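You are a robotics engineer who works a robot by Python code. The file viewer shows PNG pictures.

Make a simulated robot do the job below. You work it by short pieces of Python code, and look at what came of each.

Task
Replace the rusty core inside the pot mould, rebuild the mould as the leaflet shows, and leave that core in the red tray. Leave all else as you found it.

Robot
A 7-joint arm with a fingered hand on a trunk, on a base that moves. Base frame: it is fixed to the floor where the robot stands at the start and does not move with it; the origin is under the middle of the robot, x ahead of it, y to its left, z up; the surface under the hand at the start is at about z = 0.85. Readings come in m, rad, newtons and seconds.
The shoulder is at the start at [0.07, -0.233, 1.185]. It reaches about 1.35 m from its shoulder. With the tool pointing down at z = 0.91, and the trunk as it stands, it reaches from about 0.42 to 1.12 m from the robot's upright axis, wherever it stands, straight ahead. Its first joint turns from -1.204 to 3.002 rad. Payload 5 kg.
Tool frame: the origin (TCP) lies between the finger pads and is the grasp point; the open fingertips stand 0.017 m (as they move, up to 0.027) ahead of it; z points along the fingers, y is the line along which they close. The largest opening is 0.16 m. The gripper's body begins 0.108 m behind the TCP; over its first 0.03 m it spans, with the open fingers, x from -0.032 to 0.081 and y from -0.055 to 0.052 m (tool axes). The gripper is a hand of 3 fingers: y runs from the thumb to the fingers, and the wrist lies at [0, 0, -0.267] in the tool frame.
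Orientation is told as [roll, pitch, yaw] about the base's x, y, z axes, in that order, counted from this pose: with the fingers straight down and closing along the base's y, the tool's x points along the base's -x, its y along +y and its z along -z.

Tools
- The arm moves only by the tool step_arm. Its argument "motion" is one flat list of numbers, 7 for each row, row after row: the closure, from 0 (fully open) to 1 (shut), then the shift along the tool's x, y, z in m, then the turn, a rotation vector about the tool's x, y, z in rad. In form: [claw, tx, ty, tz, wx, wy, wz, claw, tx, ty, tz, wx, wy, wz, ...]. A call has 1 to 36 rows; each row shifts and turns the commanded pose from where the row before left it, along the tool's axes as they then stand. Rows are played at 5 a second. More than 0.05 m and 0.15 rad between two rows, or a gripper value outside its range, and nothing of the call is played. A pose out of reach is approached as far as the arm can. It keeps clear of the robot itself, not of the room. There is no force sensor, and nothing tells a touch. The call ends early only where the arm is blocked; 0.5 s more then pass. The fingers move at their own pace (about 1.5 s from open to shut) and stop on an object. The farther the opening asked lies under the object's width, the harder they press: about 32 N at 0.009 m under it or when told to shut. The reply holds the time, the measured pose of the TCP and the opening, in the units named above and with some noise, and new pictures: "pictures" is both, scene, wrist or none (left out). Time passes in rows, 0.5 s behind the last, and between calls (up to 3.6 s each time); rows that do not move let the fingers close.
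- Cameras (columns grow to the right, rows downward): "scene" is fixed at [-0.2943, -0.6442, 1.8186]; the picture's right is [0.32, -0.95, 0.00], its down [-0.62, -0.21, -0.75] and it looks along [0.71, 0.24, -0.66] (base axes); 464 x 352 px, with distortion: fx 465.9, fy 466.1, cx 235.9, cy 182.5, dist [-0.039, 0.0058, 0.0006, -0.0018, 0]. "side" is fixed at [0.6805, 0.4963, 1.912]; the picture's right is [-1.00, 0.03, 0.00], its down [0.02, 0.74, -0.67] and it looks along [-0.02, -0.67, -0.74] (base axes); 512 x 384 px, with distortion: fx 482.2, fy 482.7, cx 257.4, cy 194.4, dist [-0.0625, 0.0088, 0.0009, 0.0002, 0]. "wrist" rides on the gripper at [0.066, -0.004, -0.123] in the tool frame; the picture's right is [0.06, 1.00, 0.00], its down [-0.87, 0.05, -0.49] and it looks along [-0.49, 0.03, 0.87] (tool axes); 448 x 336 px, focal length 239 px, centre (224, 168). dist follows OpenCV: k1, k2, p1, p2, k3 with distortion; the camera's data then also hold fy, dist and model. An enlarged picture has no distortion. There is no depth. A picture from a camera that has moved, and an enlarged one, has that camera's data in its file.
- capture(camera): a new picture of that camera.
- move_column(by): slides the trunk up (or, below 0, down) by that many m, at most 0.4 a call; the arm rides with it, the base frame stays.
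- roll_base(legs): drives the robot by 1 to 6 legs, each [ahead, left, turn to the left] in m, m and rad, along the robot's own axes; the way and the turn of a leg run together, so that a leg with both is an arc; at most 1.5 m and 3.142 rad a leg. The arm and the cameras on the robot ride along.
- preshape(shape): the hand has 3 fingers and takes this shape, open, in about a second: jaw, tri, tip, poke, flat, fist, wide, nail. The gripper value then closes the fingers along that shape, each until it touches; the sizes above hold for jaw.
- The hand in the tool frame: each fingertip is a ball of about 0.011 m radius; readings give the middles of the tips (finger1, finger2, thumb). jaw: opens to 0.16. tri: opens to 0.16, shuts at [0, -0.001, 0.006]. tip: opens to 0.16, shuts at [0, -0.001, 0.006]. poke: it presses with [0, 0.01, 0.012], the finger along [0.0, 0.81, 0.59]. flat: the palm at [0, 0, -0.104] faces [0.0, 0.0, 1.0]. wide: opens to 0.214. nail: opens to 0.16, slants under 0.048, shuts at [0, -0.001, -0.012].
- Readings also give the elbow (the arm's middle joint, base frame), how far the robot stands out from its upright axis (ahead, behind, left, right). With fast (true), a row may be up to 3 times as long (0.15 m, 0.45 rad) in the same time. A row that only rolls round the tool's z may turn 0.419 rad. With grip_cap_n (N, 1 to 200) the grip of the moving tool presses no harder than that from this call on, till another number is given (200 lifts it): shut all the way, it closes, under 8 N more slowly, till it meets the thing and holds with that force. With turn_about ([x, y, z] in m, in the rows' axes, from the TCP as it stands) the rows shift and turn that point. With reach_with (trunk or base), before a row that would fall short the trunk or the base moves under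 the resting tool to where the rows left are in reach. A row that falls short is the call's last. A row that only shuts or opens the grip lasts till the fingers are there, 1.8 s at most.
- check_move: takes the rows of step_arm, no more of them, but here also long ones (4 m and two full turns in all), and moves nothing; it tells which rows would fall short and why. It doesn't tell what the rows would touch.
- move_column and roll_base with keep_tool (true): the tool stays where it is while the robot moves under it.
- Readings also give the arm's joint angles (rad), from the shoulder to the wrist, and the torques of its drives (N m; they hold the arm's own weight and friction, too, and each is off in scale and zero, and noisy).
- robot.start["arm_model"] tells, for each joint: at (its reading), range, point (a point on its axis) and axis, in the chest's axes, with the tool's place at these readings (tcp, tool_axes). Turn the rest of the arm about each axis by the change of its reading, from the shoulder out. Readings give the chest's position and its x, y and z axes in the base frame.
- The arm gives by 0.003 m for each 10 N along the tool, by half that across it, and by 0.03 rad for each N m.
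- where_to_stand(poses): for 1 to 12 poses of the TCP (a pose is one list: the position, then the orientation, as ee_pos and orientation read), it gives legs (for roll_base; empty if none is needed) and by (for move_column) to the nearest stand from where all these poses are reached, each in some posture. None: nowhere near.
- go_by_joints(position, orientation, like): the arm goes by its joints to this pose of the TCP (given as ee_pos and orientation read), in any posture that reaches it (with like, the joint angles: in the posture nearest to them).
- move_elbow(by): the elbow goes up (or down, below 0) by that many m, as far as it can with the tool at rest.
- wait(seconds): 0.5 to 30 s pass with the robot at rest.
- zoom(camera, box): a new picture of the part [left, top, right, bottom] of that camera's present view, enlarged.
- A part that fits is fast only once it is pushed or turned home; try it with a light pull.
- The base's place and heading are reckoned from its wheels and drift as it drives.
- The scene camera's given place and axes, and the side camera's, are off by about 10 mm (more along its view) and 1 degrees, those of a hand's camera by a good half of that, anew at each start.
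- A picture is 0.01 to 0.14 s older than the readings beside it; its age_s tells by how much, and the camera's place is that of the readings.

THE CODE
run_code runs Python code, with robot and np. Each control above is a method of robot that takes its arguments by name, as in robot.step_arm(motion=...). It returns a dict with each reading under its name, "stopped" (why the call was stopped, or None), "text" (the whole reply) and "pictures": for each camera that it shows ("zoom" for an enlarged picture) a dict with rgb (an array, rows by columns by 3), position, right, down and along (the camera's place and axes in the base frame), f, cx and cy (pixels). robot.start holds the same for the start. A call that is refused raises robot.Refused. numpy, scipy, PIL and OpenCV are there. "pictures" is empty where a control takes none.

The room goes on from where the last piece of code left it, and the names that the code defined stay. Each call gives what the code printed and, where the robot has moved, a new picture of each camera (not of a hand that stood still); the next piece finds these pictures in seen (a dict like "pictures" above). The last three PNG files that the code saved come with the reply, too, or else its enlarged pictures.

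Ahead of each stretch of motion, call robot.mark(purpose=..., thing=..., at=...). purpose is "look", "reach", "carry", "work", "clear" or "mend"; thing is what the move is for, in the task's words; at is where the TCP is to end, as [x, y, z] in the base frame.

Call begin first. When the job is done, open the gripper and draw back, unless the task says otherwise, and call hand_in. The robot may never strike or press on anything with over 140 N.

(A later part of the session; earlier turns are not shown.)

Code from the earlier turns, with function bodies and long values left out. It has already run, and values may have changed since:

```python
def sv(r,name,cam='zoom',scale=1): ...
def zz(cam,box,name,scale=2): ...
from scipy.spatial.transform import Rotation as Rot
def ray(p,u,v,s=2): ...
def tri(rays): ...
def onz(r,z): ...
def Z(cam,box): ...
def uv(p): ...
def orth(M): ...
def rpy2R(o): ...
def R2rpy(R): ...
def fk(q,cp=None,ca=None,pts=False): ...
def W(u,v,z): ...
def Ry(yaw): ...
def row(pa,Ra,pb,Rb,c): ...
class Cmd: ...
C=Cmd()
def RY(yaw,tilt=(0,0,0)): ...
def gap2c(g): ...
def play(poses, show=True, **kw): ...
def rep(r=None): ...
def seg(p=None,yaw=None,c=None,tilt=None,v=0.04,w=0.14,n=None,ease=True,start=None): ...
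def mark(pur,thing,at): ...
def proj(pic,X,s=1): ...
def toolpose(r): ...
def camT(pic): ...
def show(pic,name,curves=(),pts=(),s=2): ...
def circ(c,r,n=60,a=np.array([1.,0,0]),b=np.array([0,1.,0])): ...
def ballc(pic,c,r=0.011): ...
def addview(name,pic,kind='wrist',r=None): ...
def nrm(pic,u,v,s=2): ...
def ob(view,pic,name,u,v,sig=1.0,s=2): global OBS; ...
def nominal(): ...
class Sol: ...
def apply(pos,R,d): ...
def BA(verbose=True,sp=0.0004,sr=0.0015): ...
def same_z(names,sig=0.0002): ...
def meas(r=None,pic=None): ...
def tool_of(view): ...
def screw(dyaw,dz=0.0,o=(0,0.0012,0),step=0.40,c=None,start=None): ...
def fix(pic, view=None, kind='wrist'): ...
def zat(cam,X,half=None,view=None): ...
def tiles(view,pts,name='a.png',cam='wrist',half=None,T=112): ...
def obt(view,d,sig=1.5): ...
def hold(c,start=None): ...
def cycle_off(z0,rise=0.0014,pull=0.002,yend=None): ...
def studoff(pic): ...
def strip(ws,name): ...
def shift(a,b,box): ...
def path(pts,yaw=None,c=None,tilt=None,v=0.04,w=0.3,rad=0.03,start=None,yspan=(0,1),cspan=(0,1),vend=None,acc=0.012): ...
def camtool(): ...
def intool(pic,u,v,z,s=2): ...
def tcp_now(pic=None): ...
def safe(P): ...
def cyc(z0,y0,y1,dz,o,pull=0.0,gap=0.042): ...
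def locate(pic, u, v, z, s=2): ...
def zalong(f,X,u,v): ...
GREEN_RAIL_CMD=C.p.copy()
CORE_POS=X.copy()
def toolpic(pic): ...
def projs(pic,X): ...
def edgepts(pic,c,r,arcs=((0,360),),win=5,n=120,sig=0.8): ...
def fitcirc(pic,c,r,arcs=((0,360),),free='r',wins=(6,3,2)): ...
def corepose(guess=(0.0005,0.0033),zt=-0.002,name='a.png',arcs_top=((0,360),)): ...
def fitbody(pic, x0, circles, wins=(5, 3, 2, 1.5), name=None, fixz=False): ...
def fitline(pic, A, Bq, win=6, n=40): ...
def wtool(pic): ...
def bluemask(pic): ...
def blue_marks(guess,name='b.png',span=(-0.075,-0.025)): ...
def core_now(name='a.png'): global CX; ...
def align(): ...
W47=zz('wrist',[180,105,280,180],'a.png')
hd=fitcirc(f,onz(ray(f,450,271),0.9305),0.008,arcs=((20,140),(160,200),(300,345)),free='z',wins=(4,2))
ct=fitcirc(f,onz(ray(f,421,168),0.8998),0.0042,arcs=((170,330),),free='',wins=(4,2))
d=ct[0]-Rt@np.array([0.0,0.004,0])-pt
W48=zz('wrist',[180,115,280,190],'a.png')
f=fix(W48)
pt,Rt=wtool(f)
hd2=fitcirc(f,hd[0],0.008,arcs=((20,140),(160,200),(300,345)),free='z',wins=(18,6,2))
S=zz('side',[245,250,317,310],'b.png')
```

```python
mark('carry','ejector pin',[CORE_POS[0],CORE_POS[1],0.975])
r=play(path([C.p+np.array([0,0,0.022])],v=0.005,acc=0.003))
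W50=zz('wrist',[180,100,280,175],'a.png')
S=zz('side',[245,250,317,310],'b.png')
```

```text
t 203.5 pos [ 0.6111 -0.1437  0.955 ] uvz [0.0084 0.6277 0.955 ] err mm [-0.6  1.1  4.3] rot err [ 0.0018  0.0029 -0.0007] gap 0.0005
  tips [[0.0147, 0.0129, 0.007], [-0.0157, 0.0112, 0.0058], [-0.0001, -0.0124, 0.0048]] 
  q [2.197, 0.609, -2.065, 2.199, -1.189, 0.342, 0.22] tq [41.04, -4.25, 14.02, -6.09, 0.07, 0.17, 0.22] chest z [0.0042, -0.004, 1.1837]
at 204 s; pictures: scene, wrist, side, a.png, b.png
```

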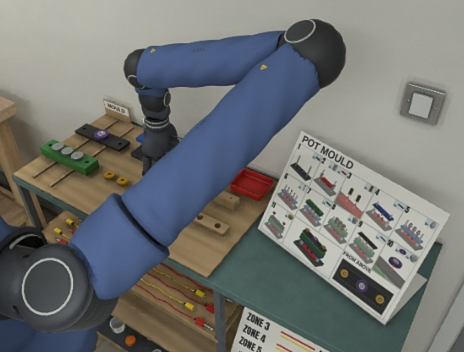

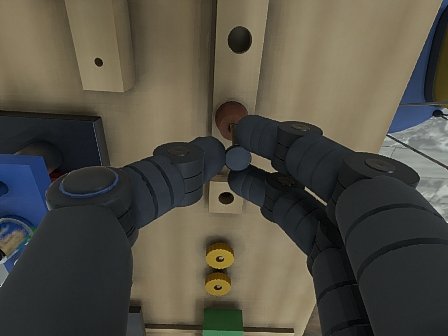

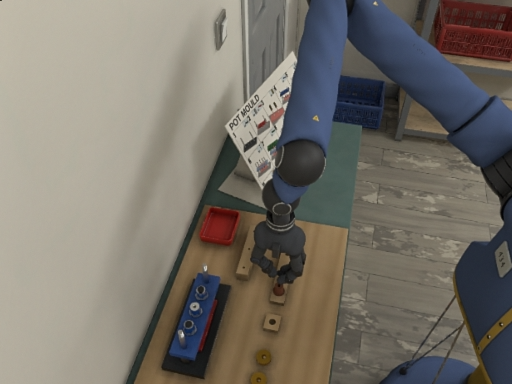

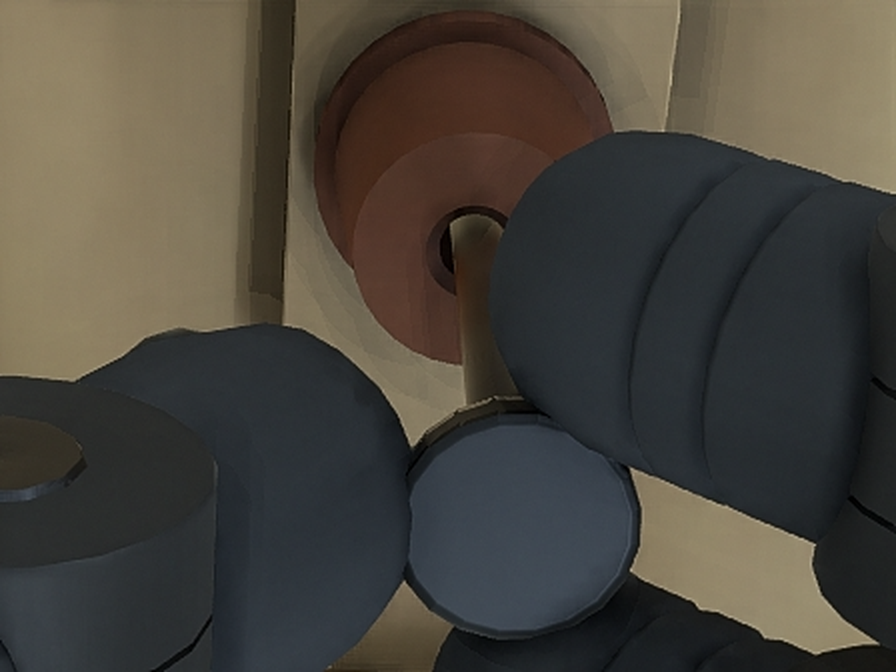

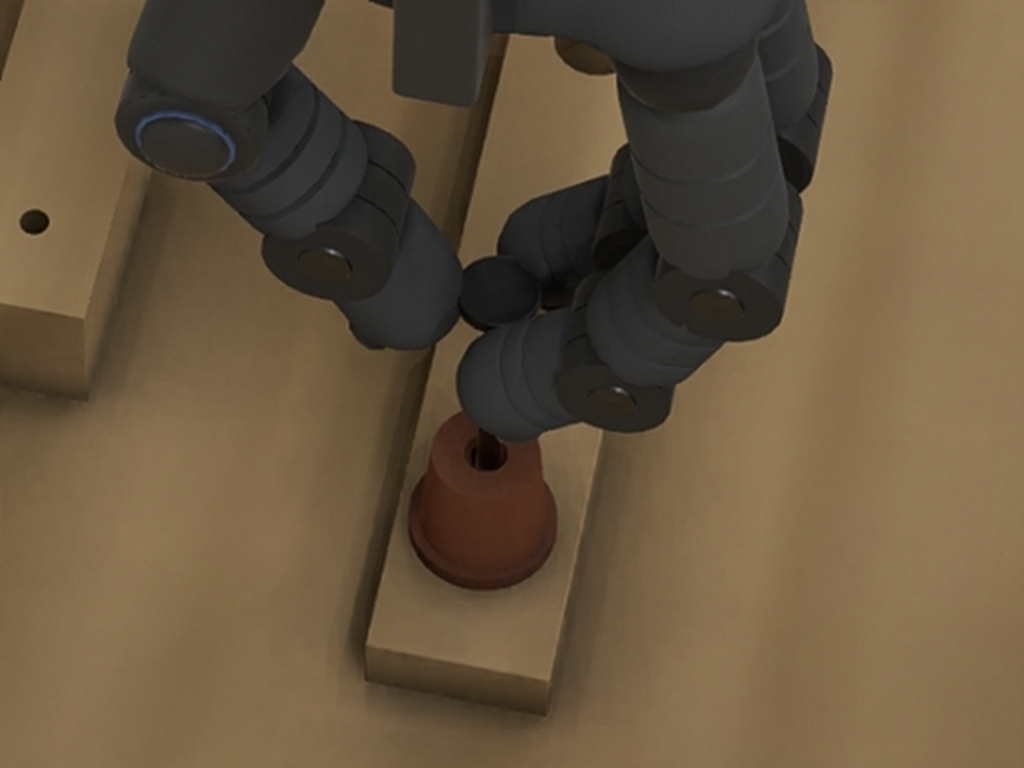

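```python
r=play(path([C.p+np.array([0,0,0.034])],v=0.006,acc=0.003))
W51=zz('wrist',[180,100,280,175],'a.png')
S=zz('side',[245,240,317,300],'b.png')
Sc=zz('scene',[130,140,210,215],'c.png')
```

```text
t 205.4 pos [ 0.6117 -0.1435  0.9904] uvz [0.0087 0.6282 0.9904] err mm [-0.   1.3  5.7] rot err [ 0.0018  0.0029 -0.0007] gap 0.0005
  tips [[0.0147, 0.0129, 0.007], [-0.0157, 0.0112, 0.0058], [-0.0001, -0.0124, 0.0048]] 
  q [2.246, 0.613, -2.047, 2.19, -1.208, 0.403, 0.211] tq [41.1, -4.35, 13.92, -5.8, -0.04, 0.16, 0.21] chest z [0.0042, -0.004, 1.1835]
at 205 s; pictures: scene, wrist, side, a.png, b.png, c.png
```

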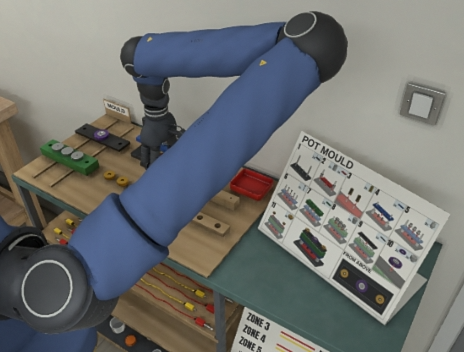

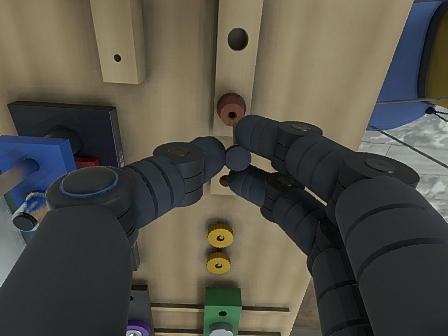

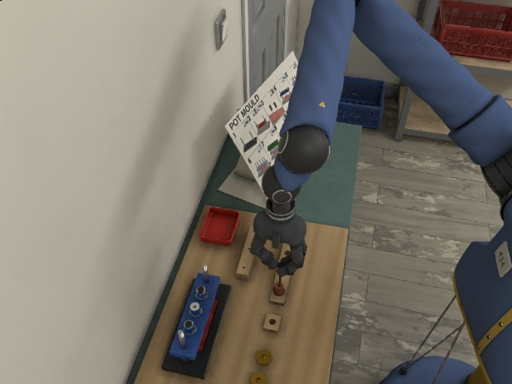

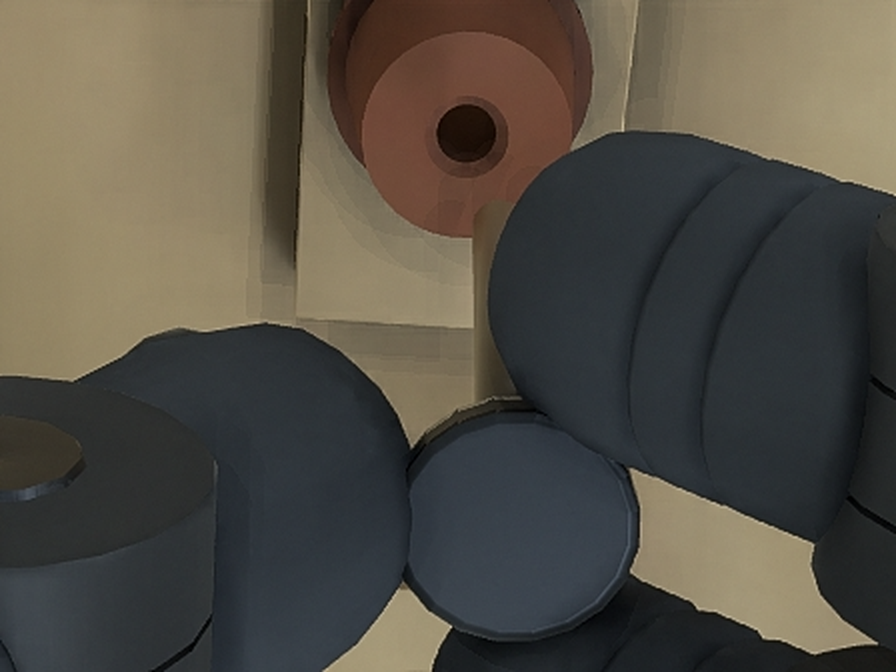

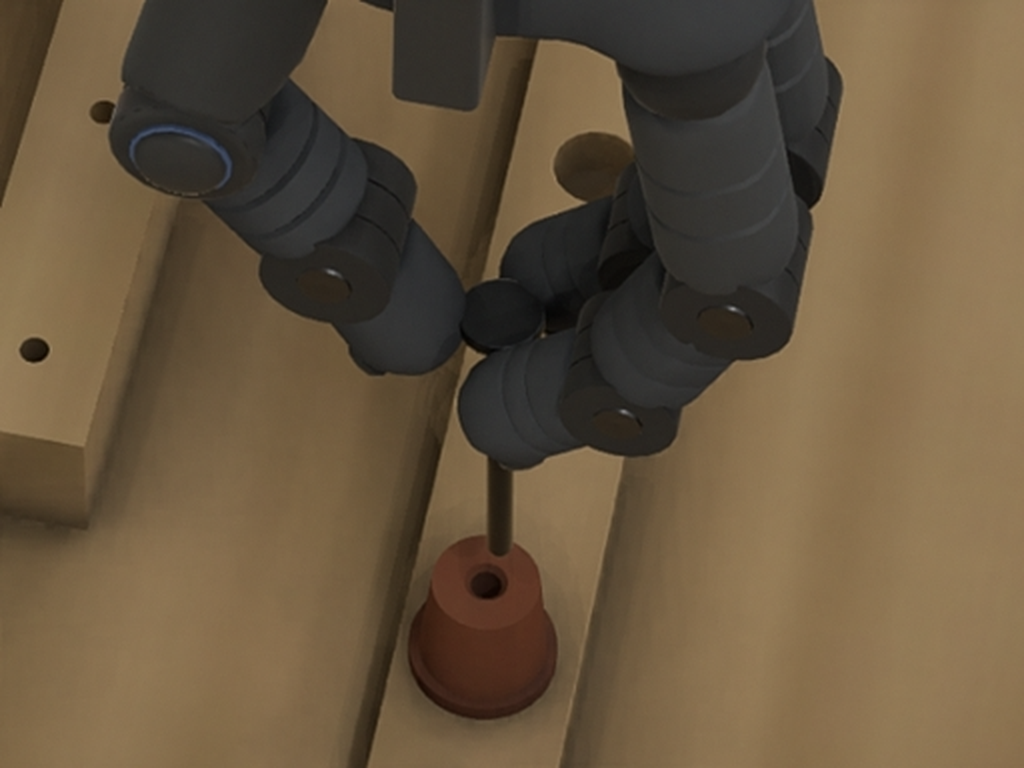

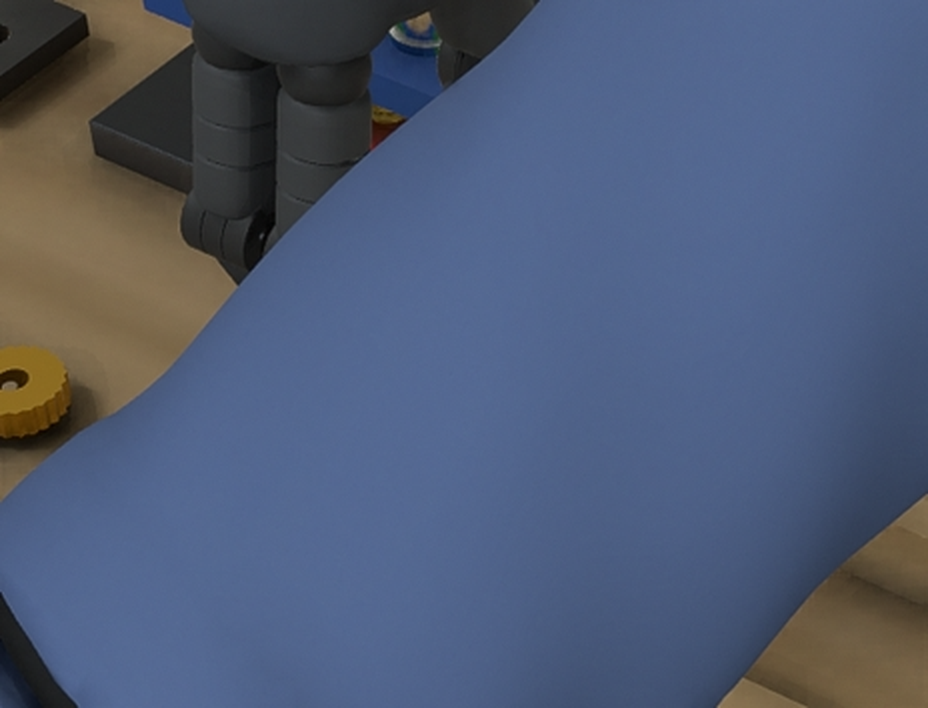

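```python
f=fix(W51);pt,Rt=wtool(f);fs=fix(S,'side')
tipw,e_=tri([ray(f,499,228),ray(fs,500,543)]);ref,e2=tri([ray(f,467,135),ray(fs,486,580)]);hdw,e3=tri([ray(f,521,529),ray(fs,501,314)])
print(tipw,e_,ref,e2,hdw,e3,pt)
TIP=intool(W51,499,228,0.0735);print('tip in tool',TIP,Rt.T@(tipw-pt),Rt.T@(hdw-pt))
nc2=np.array([0.8036,-0.0595,0.957])
tgt=nc2+np.array([0,0,0.014])-Ry(C.yaw)@TIP+np.array([0.0008,0,-0.0045])
via=W(0.115,0.66,1.055)
P=safe(path([[C.p[0],C.p[1],1.05],via,[tgt[0],tgt[1],1.05],tgt],rad=0.05,v=0.022,acc=0.005));print(len(P))
r=play(P)
W52=zz('wrist',[180,90,280,165],'a.png')
S=zz('side',[160,265,232,325],'b.png')
```

```text
[ 0.6042 -0.1381  0.9196] [0.2, 0.2] [ 0.606  -0.1417  0.9009] [0.3, 0.3] [ 0.6055 -0.1423  0.9891] [0.3, 0.3] [ 0.6106 -0.1427  0.9881]
tip in tool [-0.0045  0.0078  0.0735] [-0.0029  0.0072  0.0685] [ 0.001  0.005 -0.001]
18
t 209.3 pos [ 0.8098 -0.0651  1.045 ] uvz [0.1327 0.8015 1.045 ] err mm [-1.   0.8  5. ] rot err [ 0.002   0.0039 -0.0007] gap 0.0005
  tips [[0.015, 0.0124, 0.0063], [-0.0157, 0.0112, 0.0058], [-0.0001, -0.0124, 0.0048]] 
  q [2.203, 0.33, -2.107, 1.616, -1.241, 0.576, -0.087] tq [52.1, 2.38, 15.25, -8.43, 0.06, 0.02, 0.04] chest z [0.0059, -0.0029, 1.1852]
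at 209 s; pictures: scene, wrist, side, a.png, b.png
```

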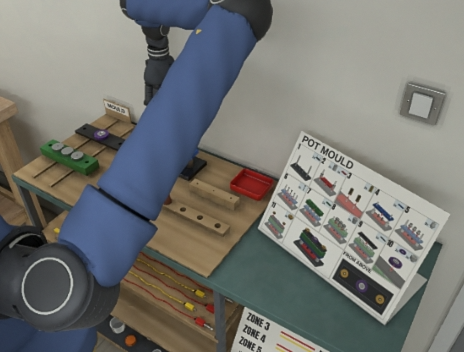

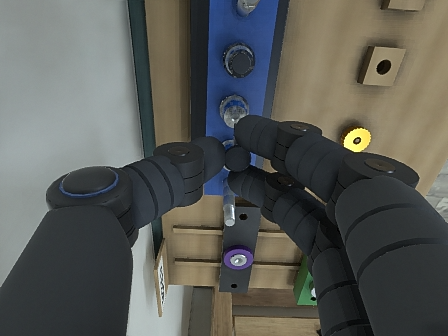

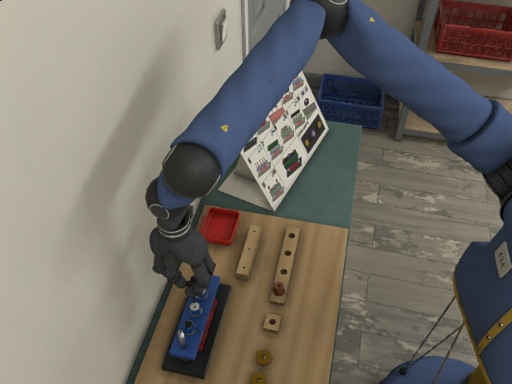

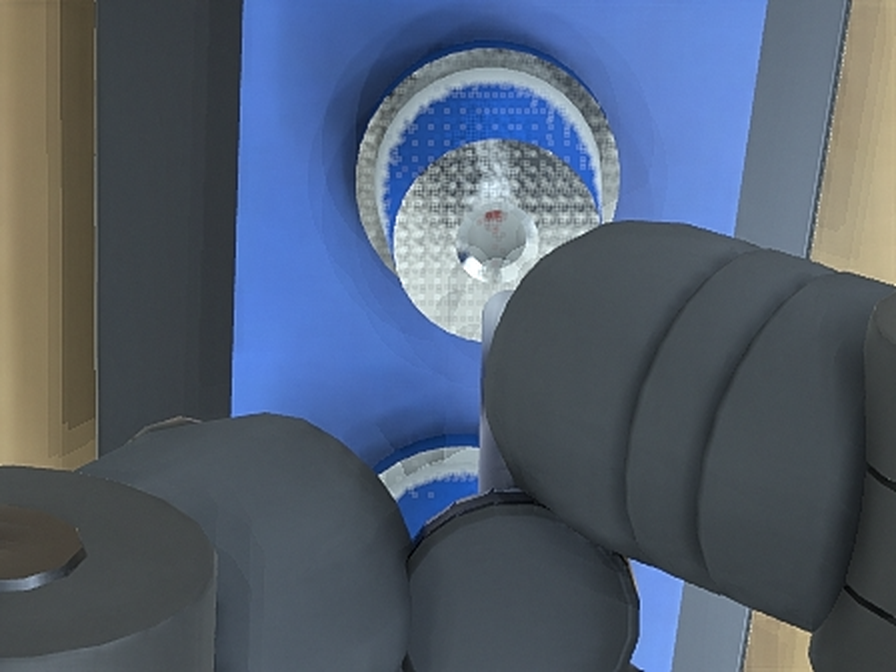

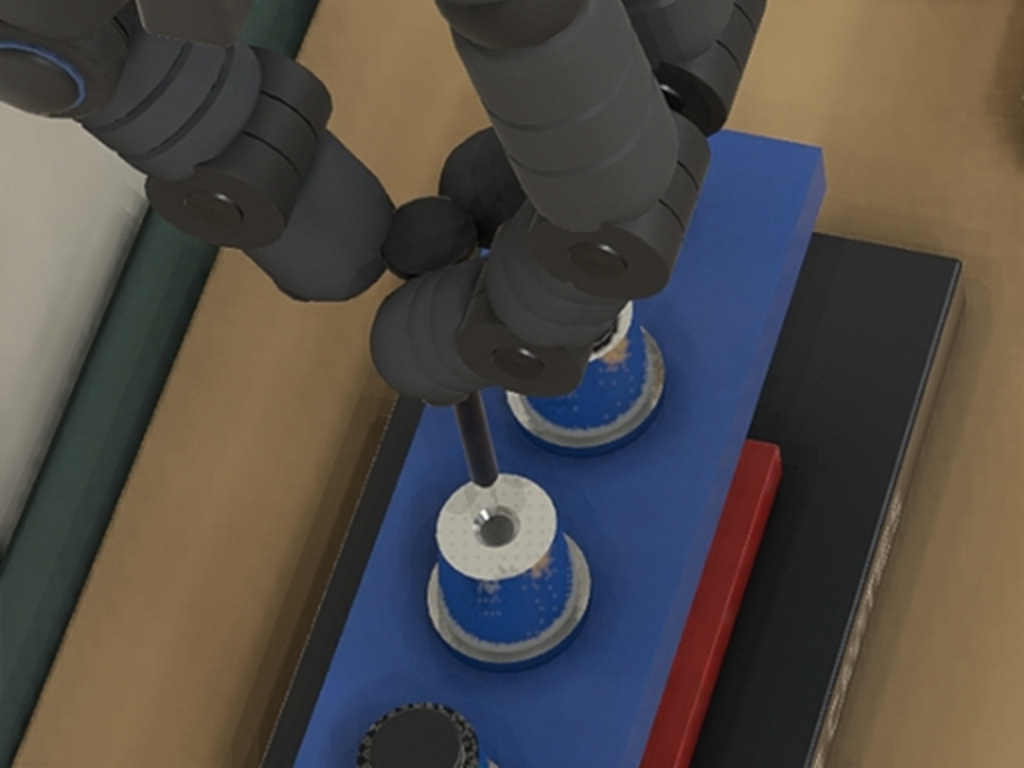

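```python
f=fix(W52);pt,Rt=wtool(f);fs=fix(S,'side')
tipw,e_=tri([ray(f,508,318),ray(fs,484,474)]);ref,e2=tri([ray(f,497,240),ray(fs,496,526)]);hdw,e3=tri([ray(f,521,620),ray(fs,429,236)])
print(tipw,e_,ref,e2,hdw,e3,pt,'tip-hole',(tipw-ref)*1000)
ax=(tipw-hdw)/np.linalg.norm(tipw-hdw);print(ax,np.linalg.norm(tipw-hdw),Rt.T@(tipw-pt))
om=np.cross(ax,[0,0,-1.])*0.8
tipt=Rt.T@(tipw-pt);Rn_=Rot.from_rotvec(om).as_matrix()@Rt
d=(ref+np.array([0,0,0.005]))-Rn_@tipt-pt;print(om,d)
r=play(path([C.p+d],tilt=C.tilt+om,v=0.003,acc=0.002))
W53=zz('wrist',[190,95,265,151],'a.png')
S=zz('side',[170,285,222,324],'b.png')
```

```text
[ 0.803  -0.0597  0.9764] [0.5, 0.5] [ 0.8029 -0.061   0.9564] [0.4, 0.4] [ 0.8051 -0.0642  1.046 ] [0.5, 0.5] [ 0.811  -0.0642  1.0441] tip-hole [ 0.0593  1.2664 20.0571]
[-0.0295  0.0637 -0.9975] 0.0696915108247379 [-0.0023  0.0087  0.0676]
[-0.051  -0.0236 -0.    ] [-0.0017  0.0022 -0.0147]
t 211.1 pos [ 0.8083 -0.0641  1.0308] uvz [0.1333 0.7998 1.0308] err mm [-0.8 -0.4  5.5] rot err [ 0.0027  0.0059 -0.0012] gap 0.0005
  tips [[0.015, 0.0124, 0.0063], [-0.0157, 0.0112, 0.0058], [-0.0001, -0.0124, 0.0048]] 
  q [2.197, 0.307, -2.117, 1.635, -1.25, 0.531, -0.063] tq [50.52, 2.36, 14.77, -9.95, 0.0, -0.14, 0.22] chest z [0.0058, -0.0027, 1.1852]
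at 211 s; pictures: scene, wrist, side, a.png, b.png
```

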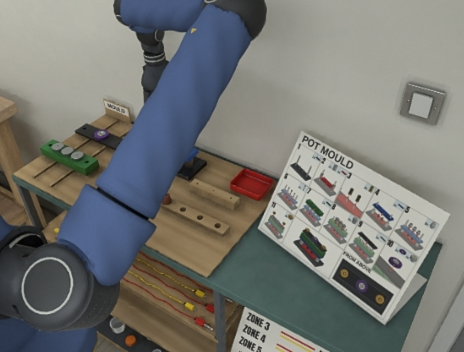

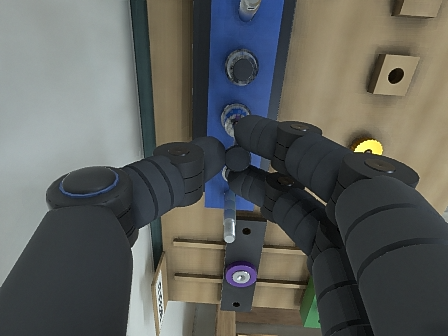

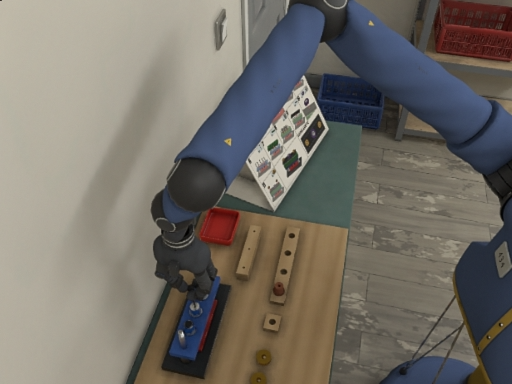

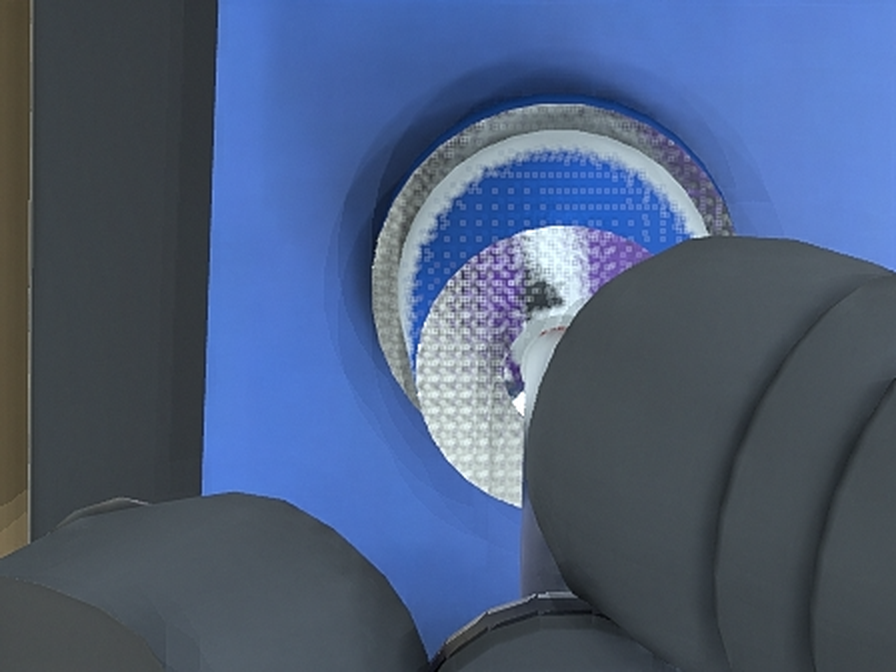

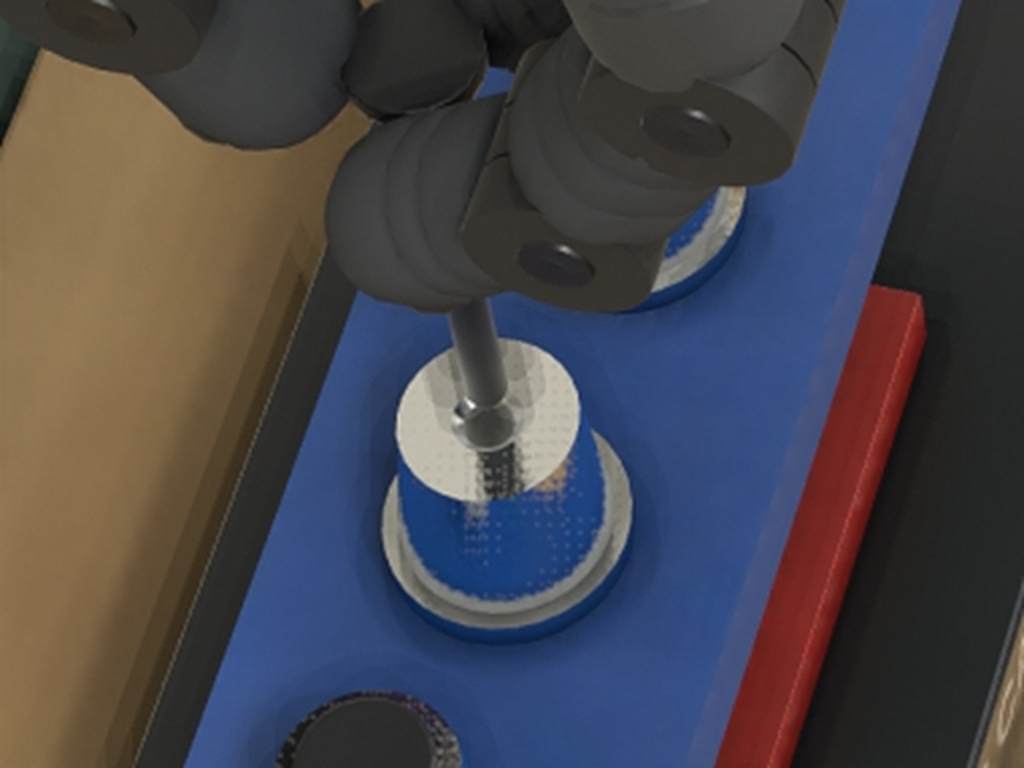

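```python
f=fix(W53);fs=fix(S,'side')
tipw,e_=tri([ray(f,559,368),ray(fs,486,389)]);ref,e2=tri([ray(f,563,370),ray(fs,488,420)]);print((ref-tipw)*1000,e_,e2)
d=ref-tipw
r=play(path([C.p+np.array([d[0],d[1],-0.0012]),C.p+np.array([d[0],d[1],-0.010])],v=0.002,acc=0.002,rad=0.0008))
W54=zz('wrist',[180,100,280,175],'a.png')
S=zz('side',[170,285,222,324],'b.png')
```

```text
[ 0.0118  1.4873 -4.3678] [1.0, 1.0] [0.9, 0.9]
t 212.8 pos [ 0.8082 -0.0628  1.0205] uvz [0.1346 0.7994 1.0205] err mm [-0.9 -0.6  5.2] rot err [ 0.0027  0.0059 -0.0012] gap 0.0005
  tips [[0.015, 0.0124, 0.0063], [-0.0157, 0.0112, 0.0058], [-0.0001, -0.0124, 0.0048]] 
  q [2.194, 0.302, -2.129, 1.642, -1.23, 0.525, -0.051] tq [51.01, 2.73, 14.53, -8.45, 0.07, -0.08, 0.14] chest z [0.0067, -0.0025, 1.1864]
at 213 s; pictures: scene, wrist, side, a.png, b.png
```

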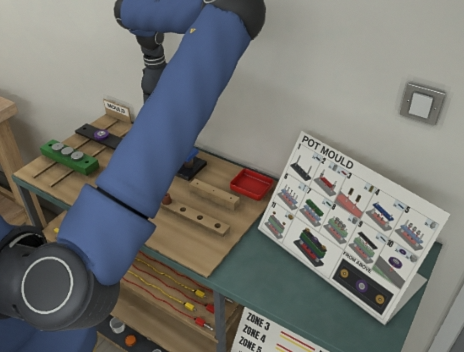

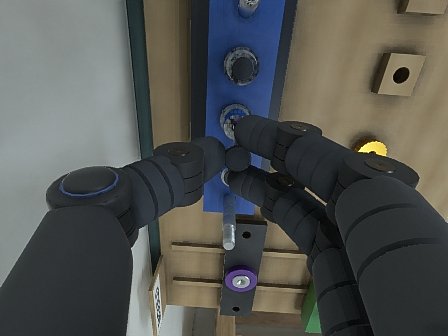

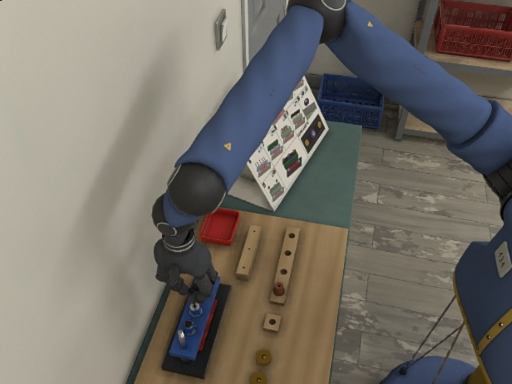

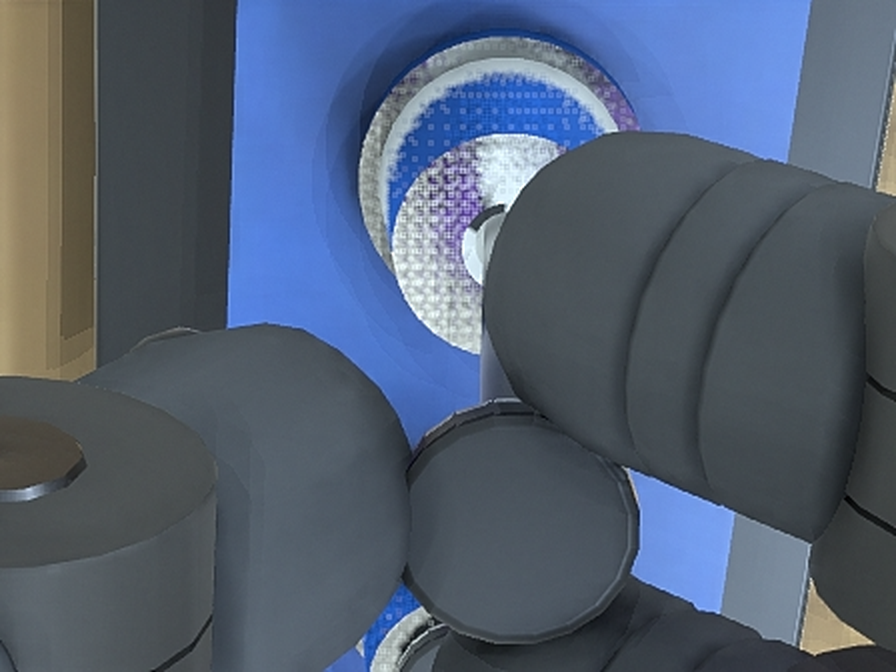

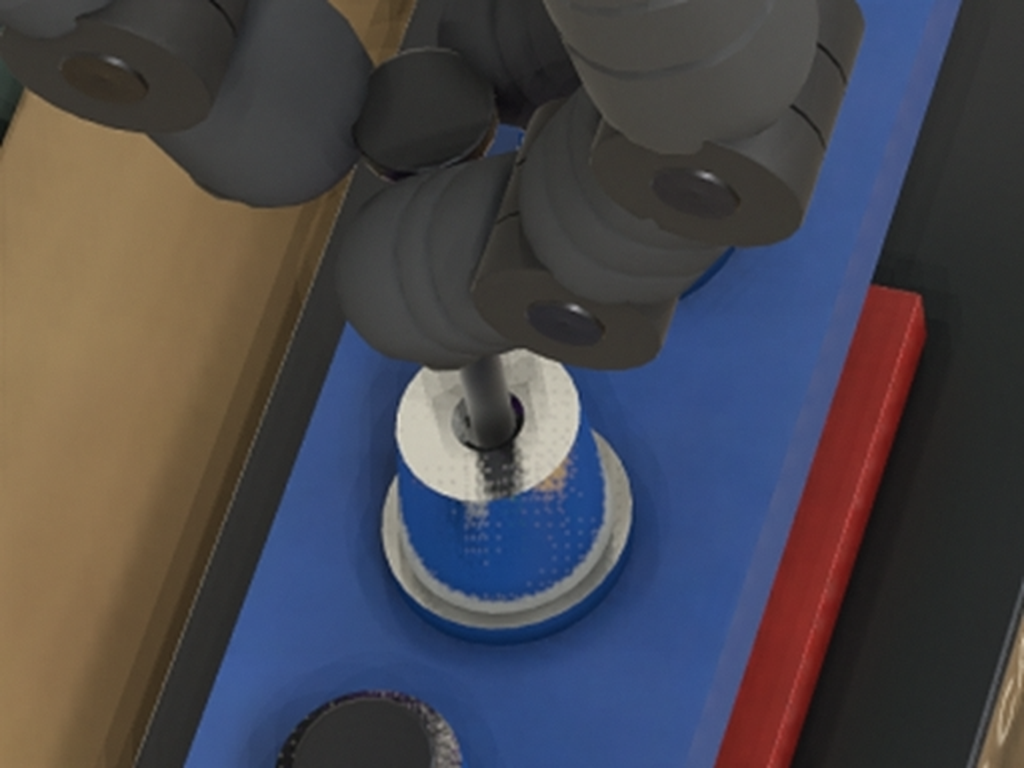

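```python
r=play(path([C.p+np.array([-0.0003,0.0005,-0.045])],v=0.006,acc=0.003))
W55=zz('wrist',[180,100,280,175],'c.png')
f=fix(W55);pt,Rt=wtool(f);hh=fitcirc(toolpic(W55),intool(W55,521,529,-0.0005),0.008,arcs=((-30,10),(80,250)),free='z',wins=(5,2));print(hh)
if hh[0][2]>-0.004 and tcp_now()[2]<0.978:
    mark('clear','ejector pin',C.p)
    r=play([(C.p,C.yaw,C.tilt,gap2c(0.012)),(C.p,C.yaw,C.tilt,gap2c(0.03))])
W56=zz('wrist',[180,100,280,175],'a.png')
S=zz('side',[170,285,222,324],'b.png')
```

```text
t 215.1 pos [ 0.8061 -0.0624  0.976 ] uvz [0.1345 0.7973 0.976 ] err mm [-2.7 -0.7  5.7] rot err [ 0.0027  0.0059 -0.0012] gap 0.0005
  tips [[0.015, 0.0124, 0.0063], [-0.0157, 0.0112, 0.0058], [-0.0001, -0.0124, 0.0048]] 
  q [2.138, 0.309, -2.131, 1.665, -1.203, 0.463, -0.023] tq [52.39, 4.32, 15.54, -7.99, 0.01, 0.07, 0.16] chest z [0.0067, -0.0025, 1.1864]
(array([0.0004, 0.0049, 0.0003]), 0.008, 0.057, 54)
t 216.5 pos [ 0.8061 -0.0623  0.9761] uvz [0.1346 0.7972 0.9761] err mm [-2.7 -0.6  5.8] rot err [ 0.0027  0.0059 -0.0012] gap 0.0294
  tips [[0.0146, 0.025, 0.0073], [-0.0148, 0.0255, 0.0065], [0.0001, -0.0263, 0.0045]] 
  q [2.138, 0.309, -2.131, 1.665, -1.203, 0.463, -0.023] tq [52.45, 3.8, 13.56, -7.48, -0.21, 0.01, 0.21] chest z [0.0067, -0.0025, 1.1864]
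at 217 s; pictures: scene, wrist, side, c.png, a.png, b.png
```

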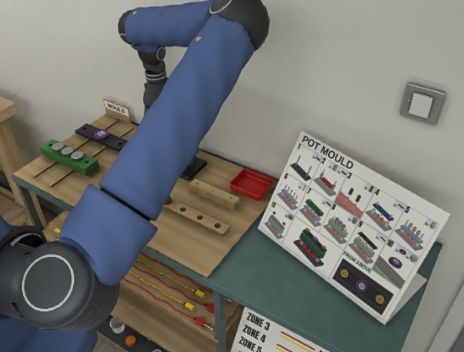

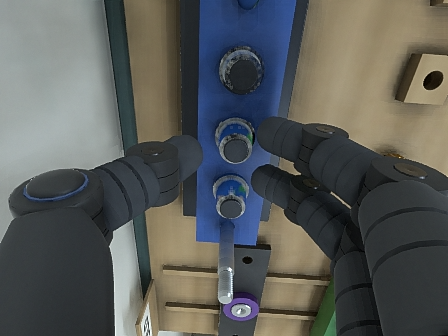

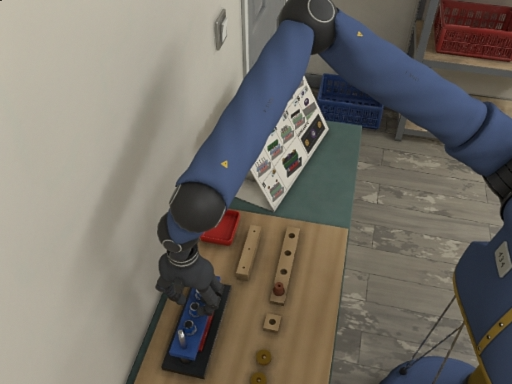

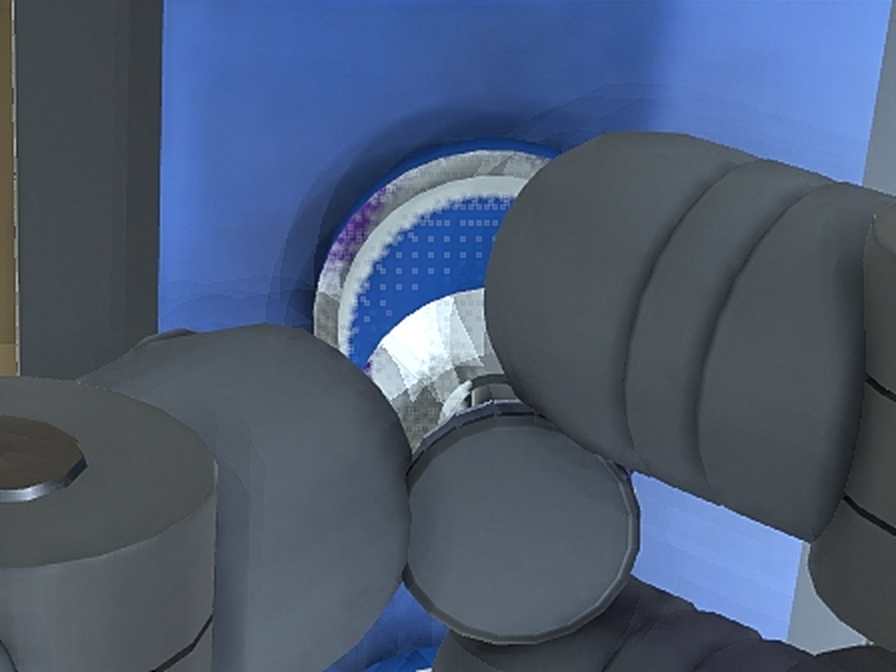

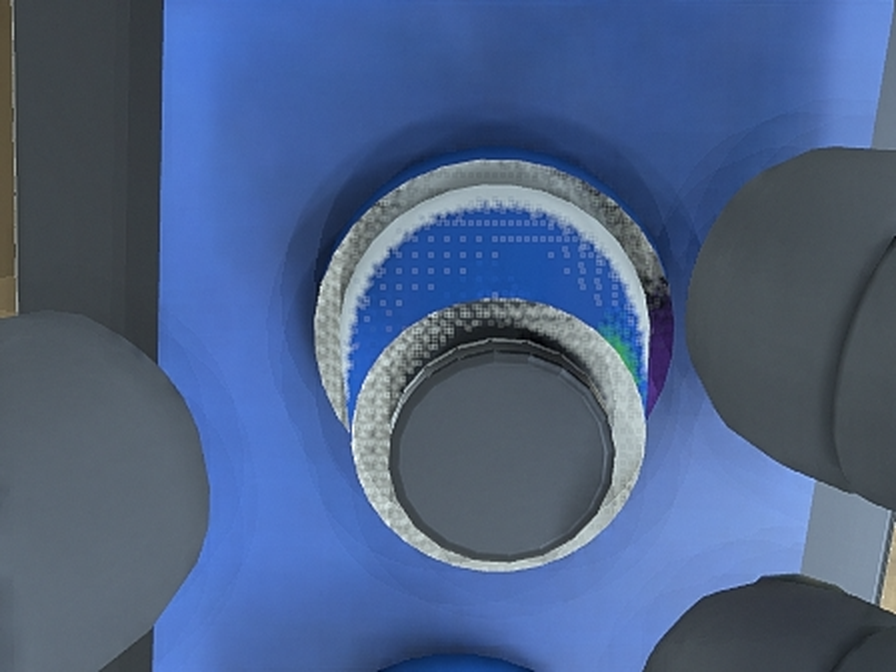

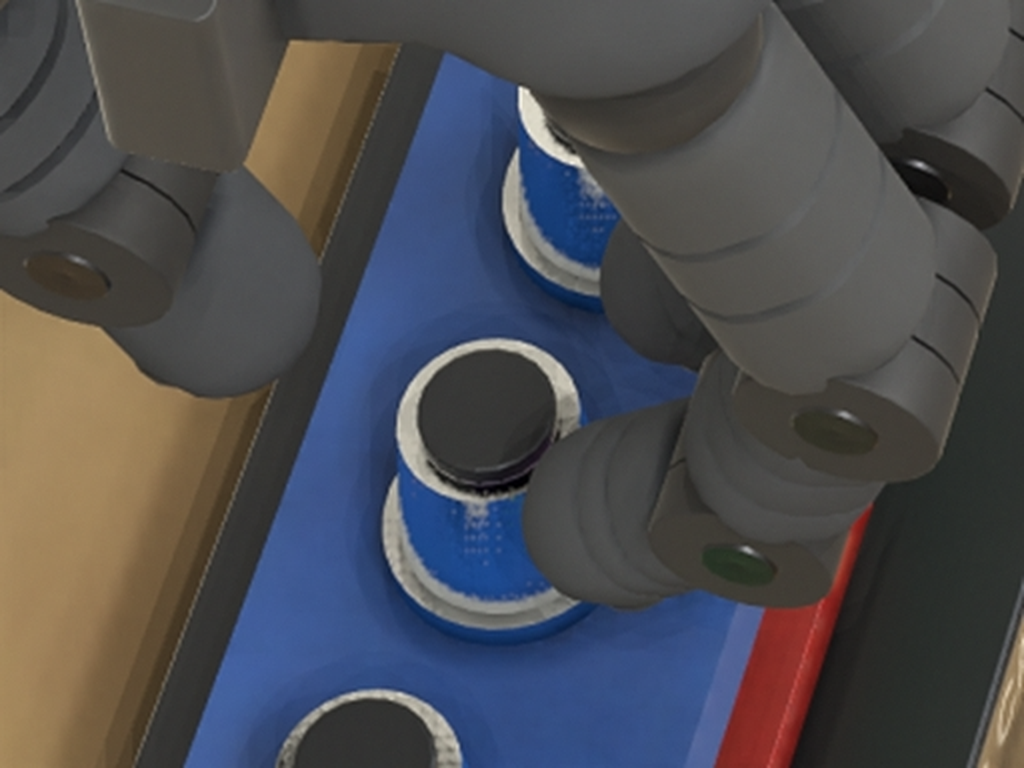

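```python
tgt=GREEN_RAIL_CMD+np.array([0,0,0.045])
mark('reach','green plate of the pot mould',[0.696,0.243,0.894])
P=safe(path([[C.p[0],C.p[1],1.04],[tgt[0],tgt[1],1.02],tgt],tilt=(-0.001,0,0),c=gap2c(0.084),rad=0.05,yspan=(0.1,0.6),cspan=(0.3,0.8)));print(len(P))
r=play(P,grip_cap_n=200)
W57f=zz('wrist',[0,0,448,336],'a.png');W57=Z('wrist',[134,70,334,220])
SC4=zz('scene',[135,110,215,180],'c.png')
S7=zz('side',[150,250,250,384],'b.png')
```

```text
15
t 220.0 pos [0.6946 0.244  0.9405] uvz [0.4048 0.6149 0.9405] err mm [-0.7  1.8  6.8] rot err [-0.0022 -0.0002 -0.0017] gap 0.0837
  tips [[0.0154, 0.0521, 0.0075], [-0.0153, 0.0522, 0.006], [-0.0002, -0.0539, 0.0046]] 
  q [2.047, -0.077, -1.941, 1.576, -1.162, 0.469, 0.356] tq [50.03, 13.62, 15.57, -7.43, 0.13, 0.07, 0.27] chest z [0.006, -0.0007, 1.1841]
at 220 s; pictures: scene, wrist, side, a.png, c.png, b.png
```

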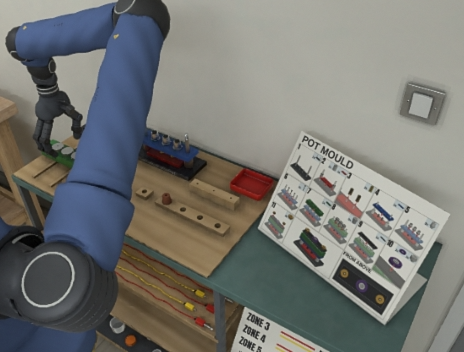

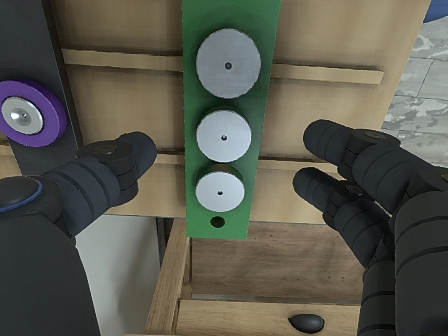

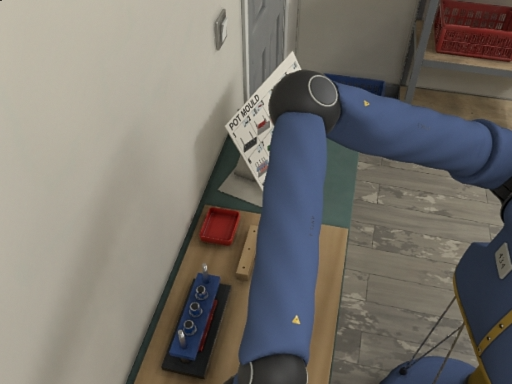

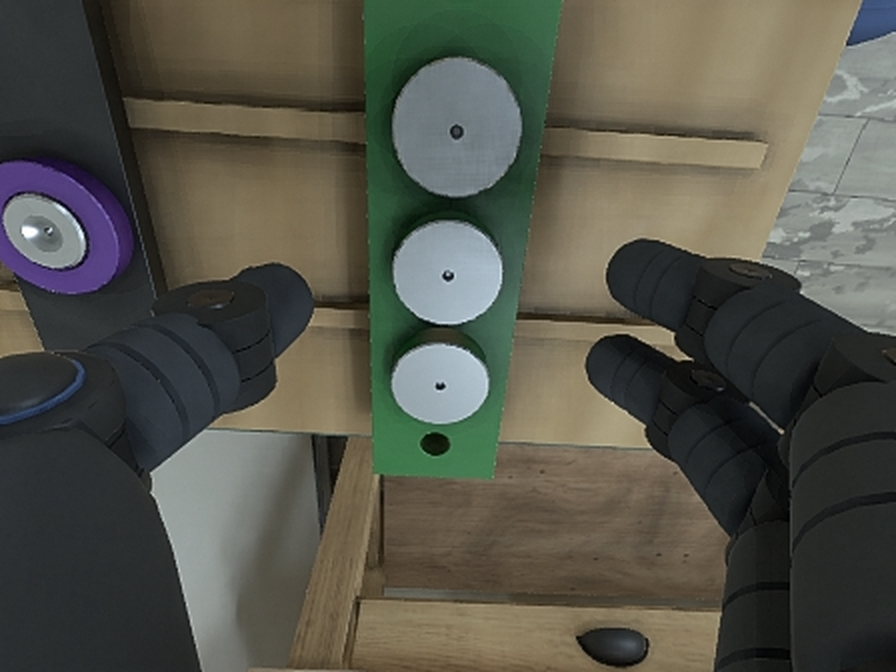

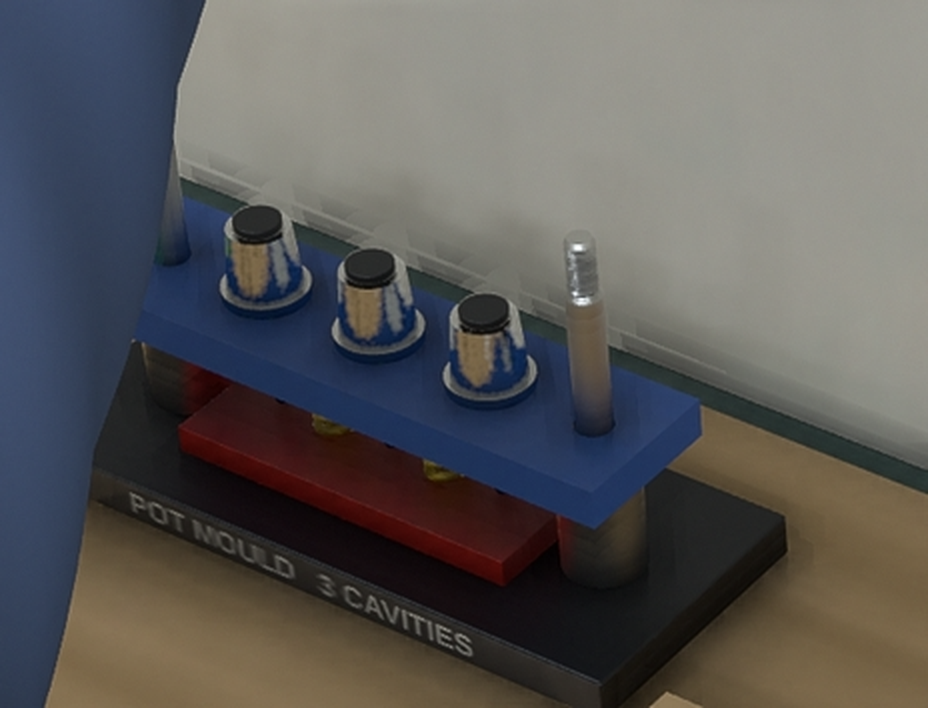

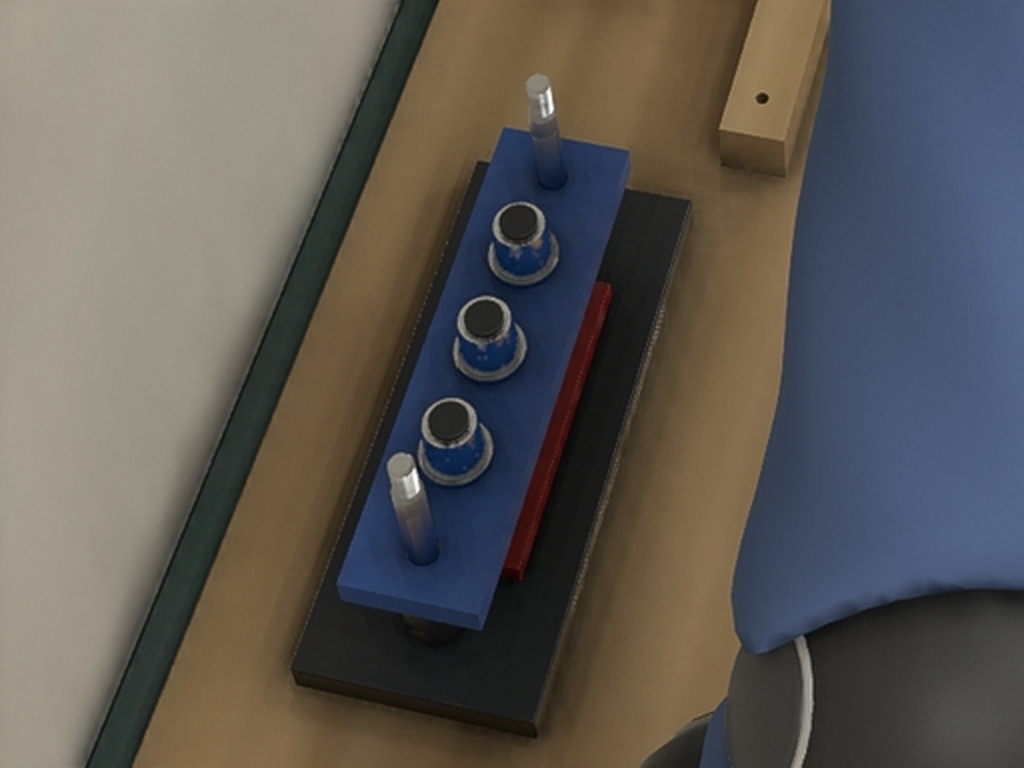

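```python
def plate_pose(ztop,name='a.png',hole_r=0.007,guess=(0,0,0)):
    # plate in the tool frame from its long edges and its far hole; depth from its width
    pe=toolpic(Z('wrist',[50,0,448,298]));z=ztop;x0,y0,a=guess
    for it in range(3):
        ux=np.array([np.cos(a),np.sin(a),0]);vy=np.array([-np.sin(a),np.cos(a),0]);c=np.array([x0,y0,z])
        Ls=[]
        for s in (-1,1):
            p1=fitline(pe,c+vy*s*0.028+ux*0.070,c+vy*s*0.028+ux*0.034,win=6 if it==0 else 3)
            p2=fitline(pe,c+vy*s*0.028-ux*0.060,c+vy*s*0.028-ux*0.100,win=6 if it==0 else 3)
            Ls.append([(p1[0]+p1[1])/2,(p2[0]+p2[1])/2])
        Ls=np.array(Ls);w=Ls[1,:,1]-Ls[0,:,1];m=Ls.mean(0)
        a=np.arctan2(m[0,1]-m[1,1],m[0,0]-m[1,0]);y0=m[1,1]+(x0-m[1,0])*np.tan(a)
        cz=pe['position'][2];zs=cz+(z-cz)*0.056/w
        z=zs.mean()
    ux=np.array([np.cos(a),np.sin(a),0]);c=np.array([x0,y0,z])
    g=c-ux*0.085;g[2]=z+(zs[1]-zs[0])*0.5
    q=proj(toolpic(robot.capture(camera='wrist')['pictures']['wrist']),g)
    ph=toolpic(Z('wrist',[q[0]-38,q[1]-28.5,q[0]+38,q[1]+28.5]))
    h=fitcirc(ph,g,hole_r,wins=(20,6,2))
    show(pe,name,[np.linspace(c+vy*s*0.028+ux*0.08,c+vy*s*0.028-ux*0.105,60) for s in (-1,1)]+[circ(h[0],h[1])])
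    ctr=h[0]+ux*0.085;ctr[2]=z
    print('depths',zs,'yaw',round(a,4),'y0',round(y0,4),'hole',h,'centre',ctr)
    return ctr,a,h[0]
zt=tcp_now()[2]
ctr,a,hB=plate_pose(zt-0.900,guess=(0,-0.0025,0))
print(intool(W57f,448,275,ctr[2]-0.0125))
d=Ry(C.yaw)@np.array([ctr[0]-0.0,ctr[1]+0.0008,0]);d[2]=-(ctr[2]+0.0040);print(d)
```

```text
depths [0.0425 0.0425] yaw -0.0023 y0 -0.0035 hole (array([-0.0848, -0.0027,  0.0425]), np.float64(0.006742581516333638), 0.05, 116) centre [ 0.0002 -0.0029  0.0425]
[ 0.0013 -0.0027  0.03  ]
[ 0.002  -0.0007 -0.0465]
at 220 s; pictures: a.png
```

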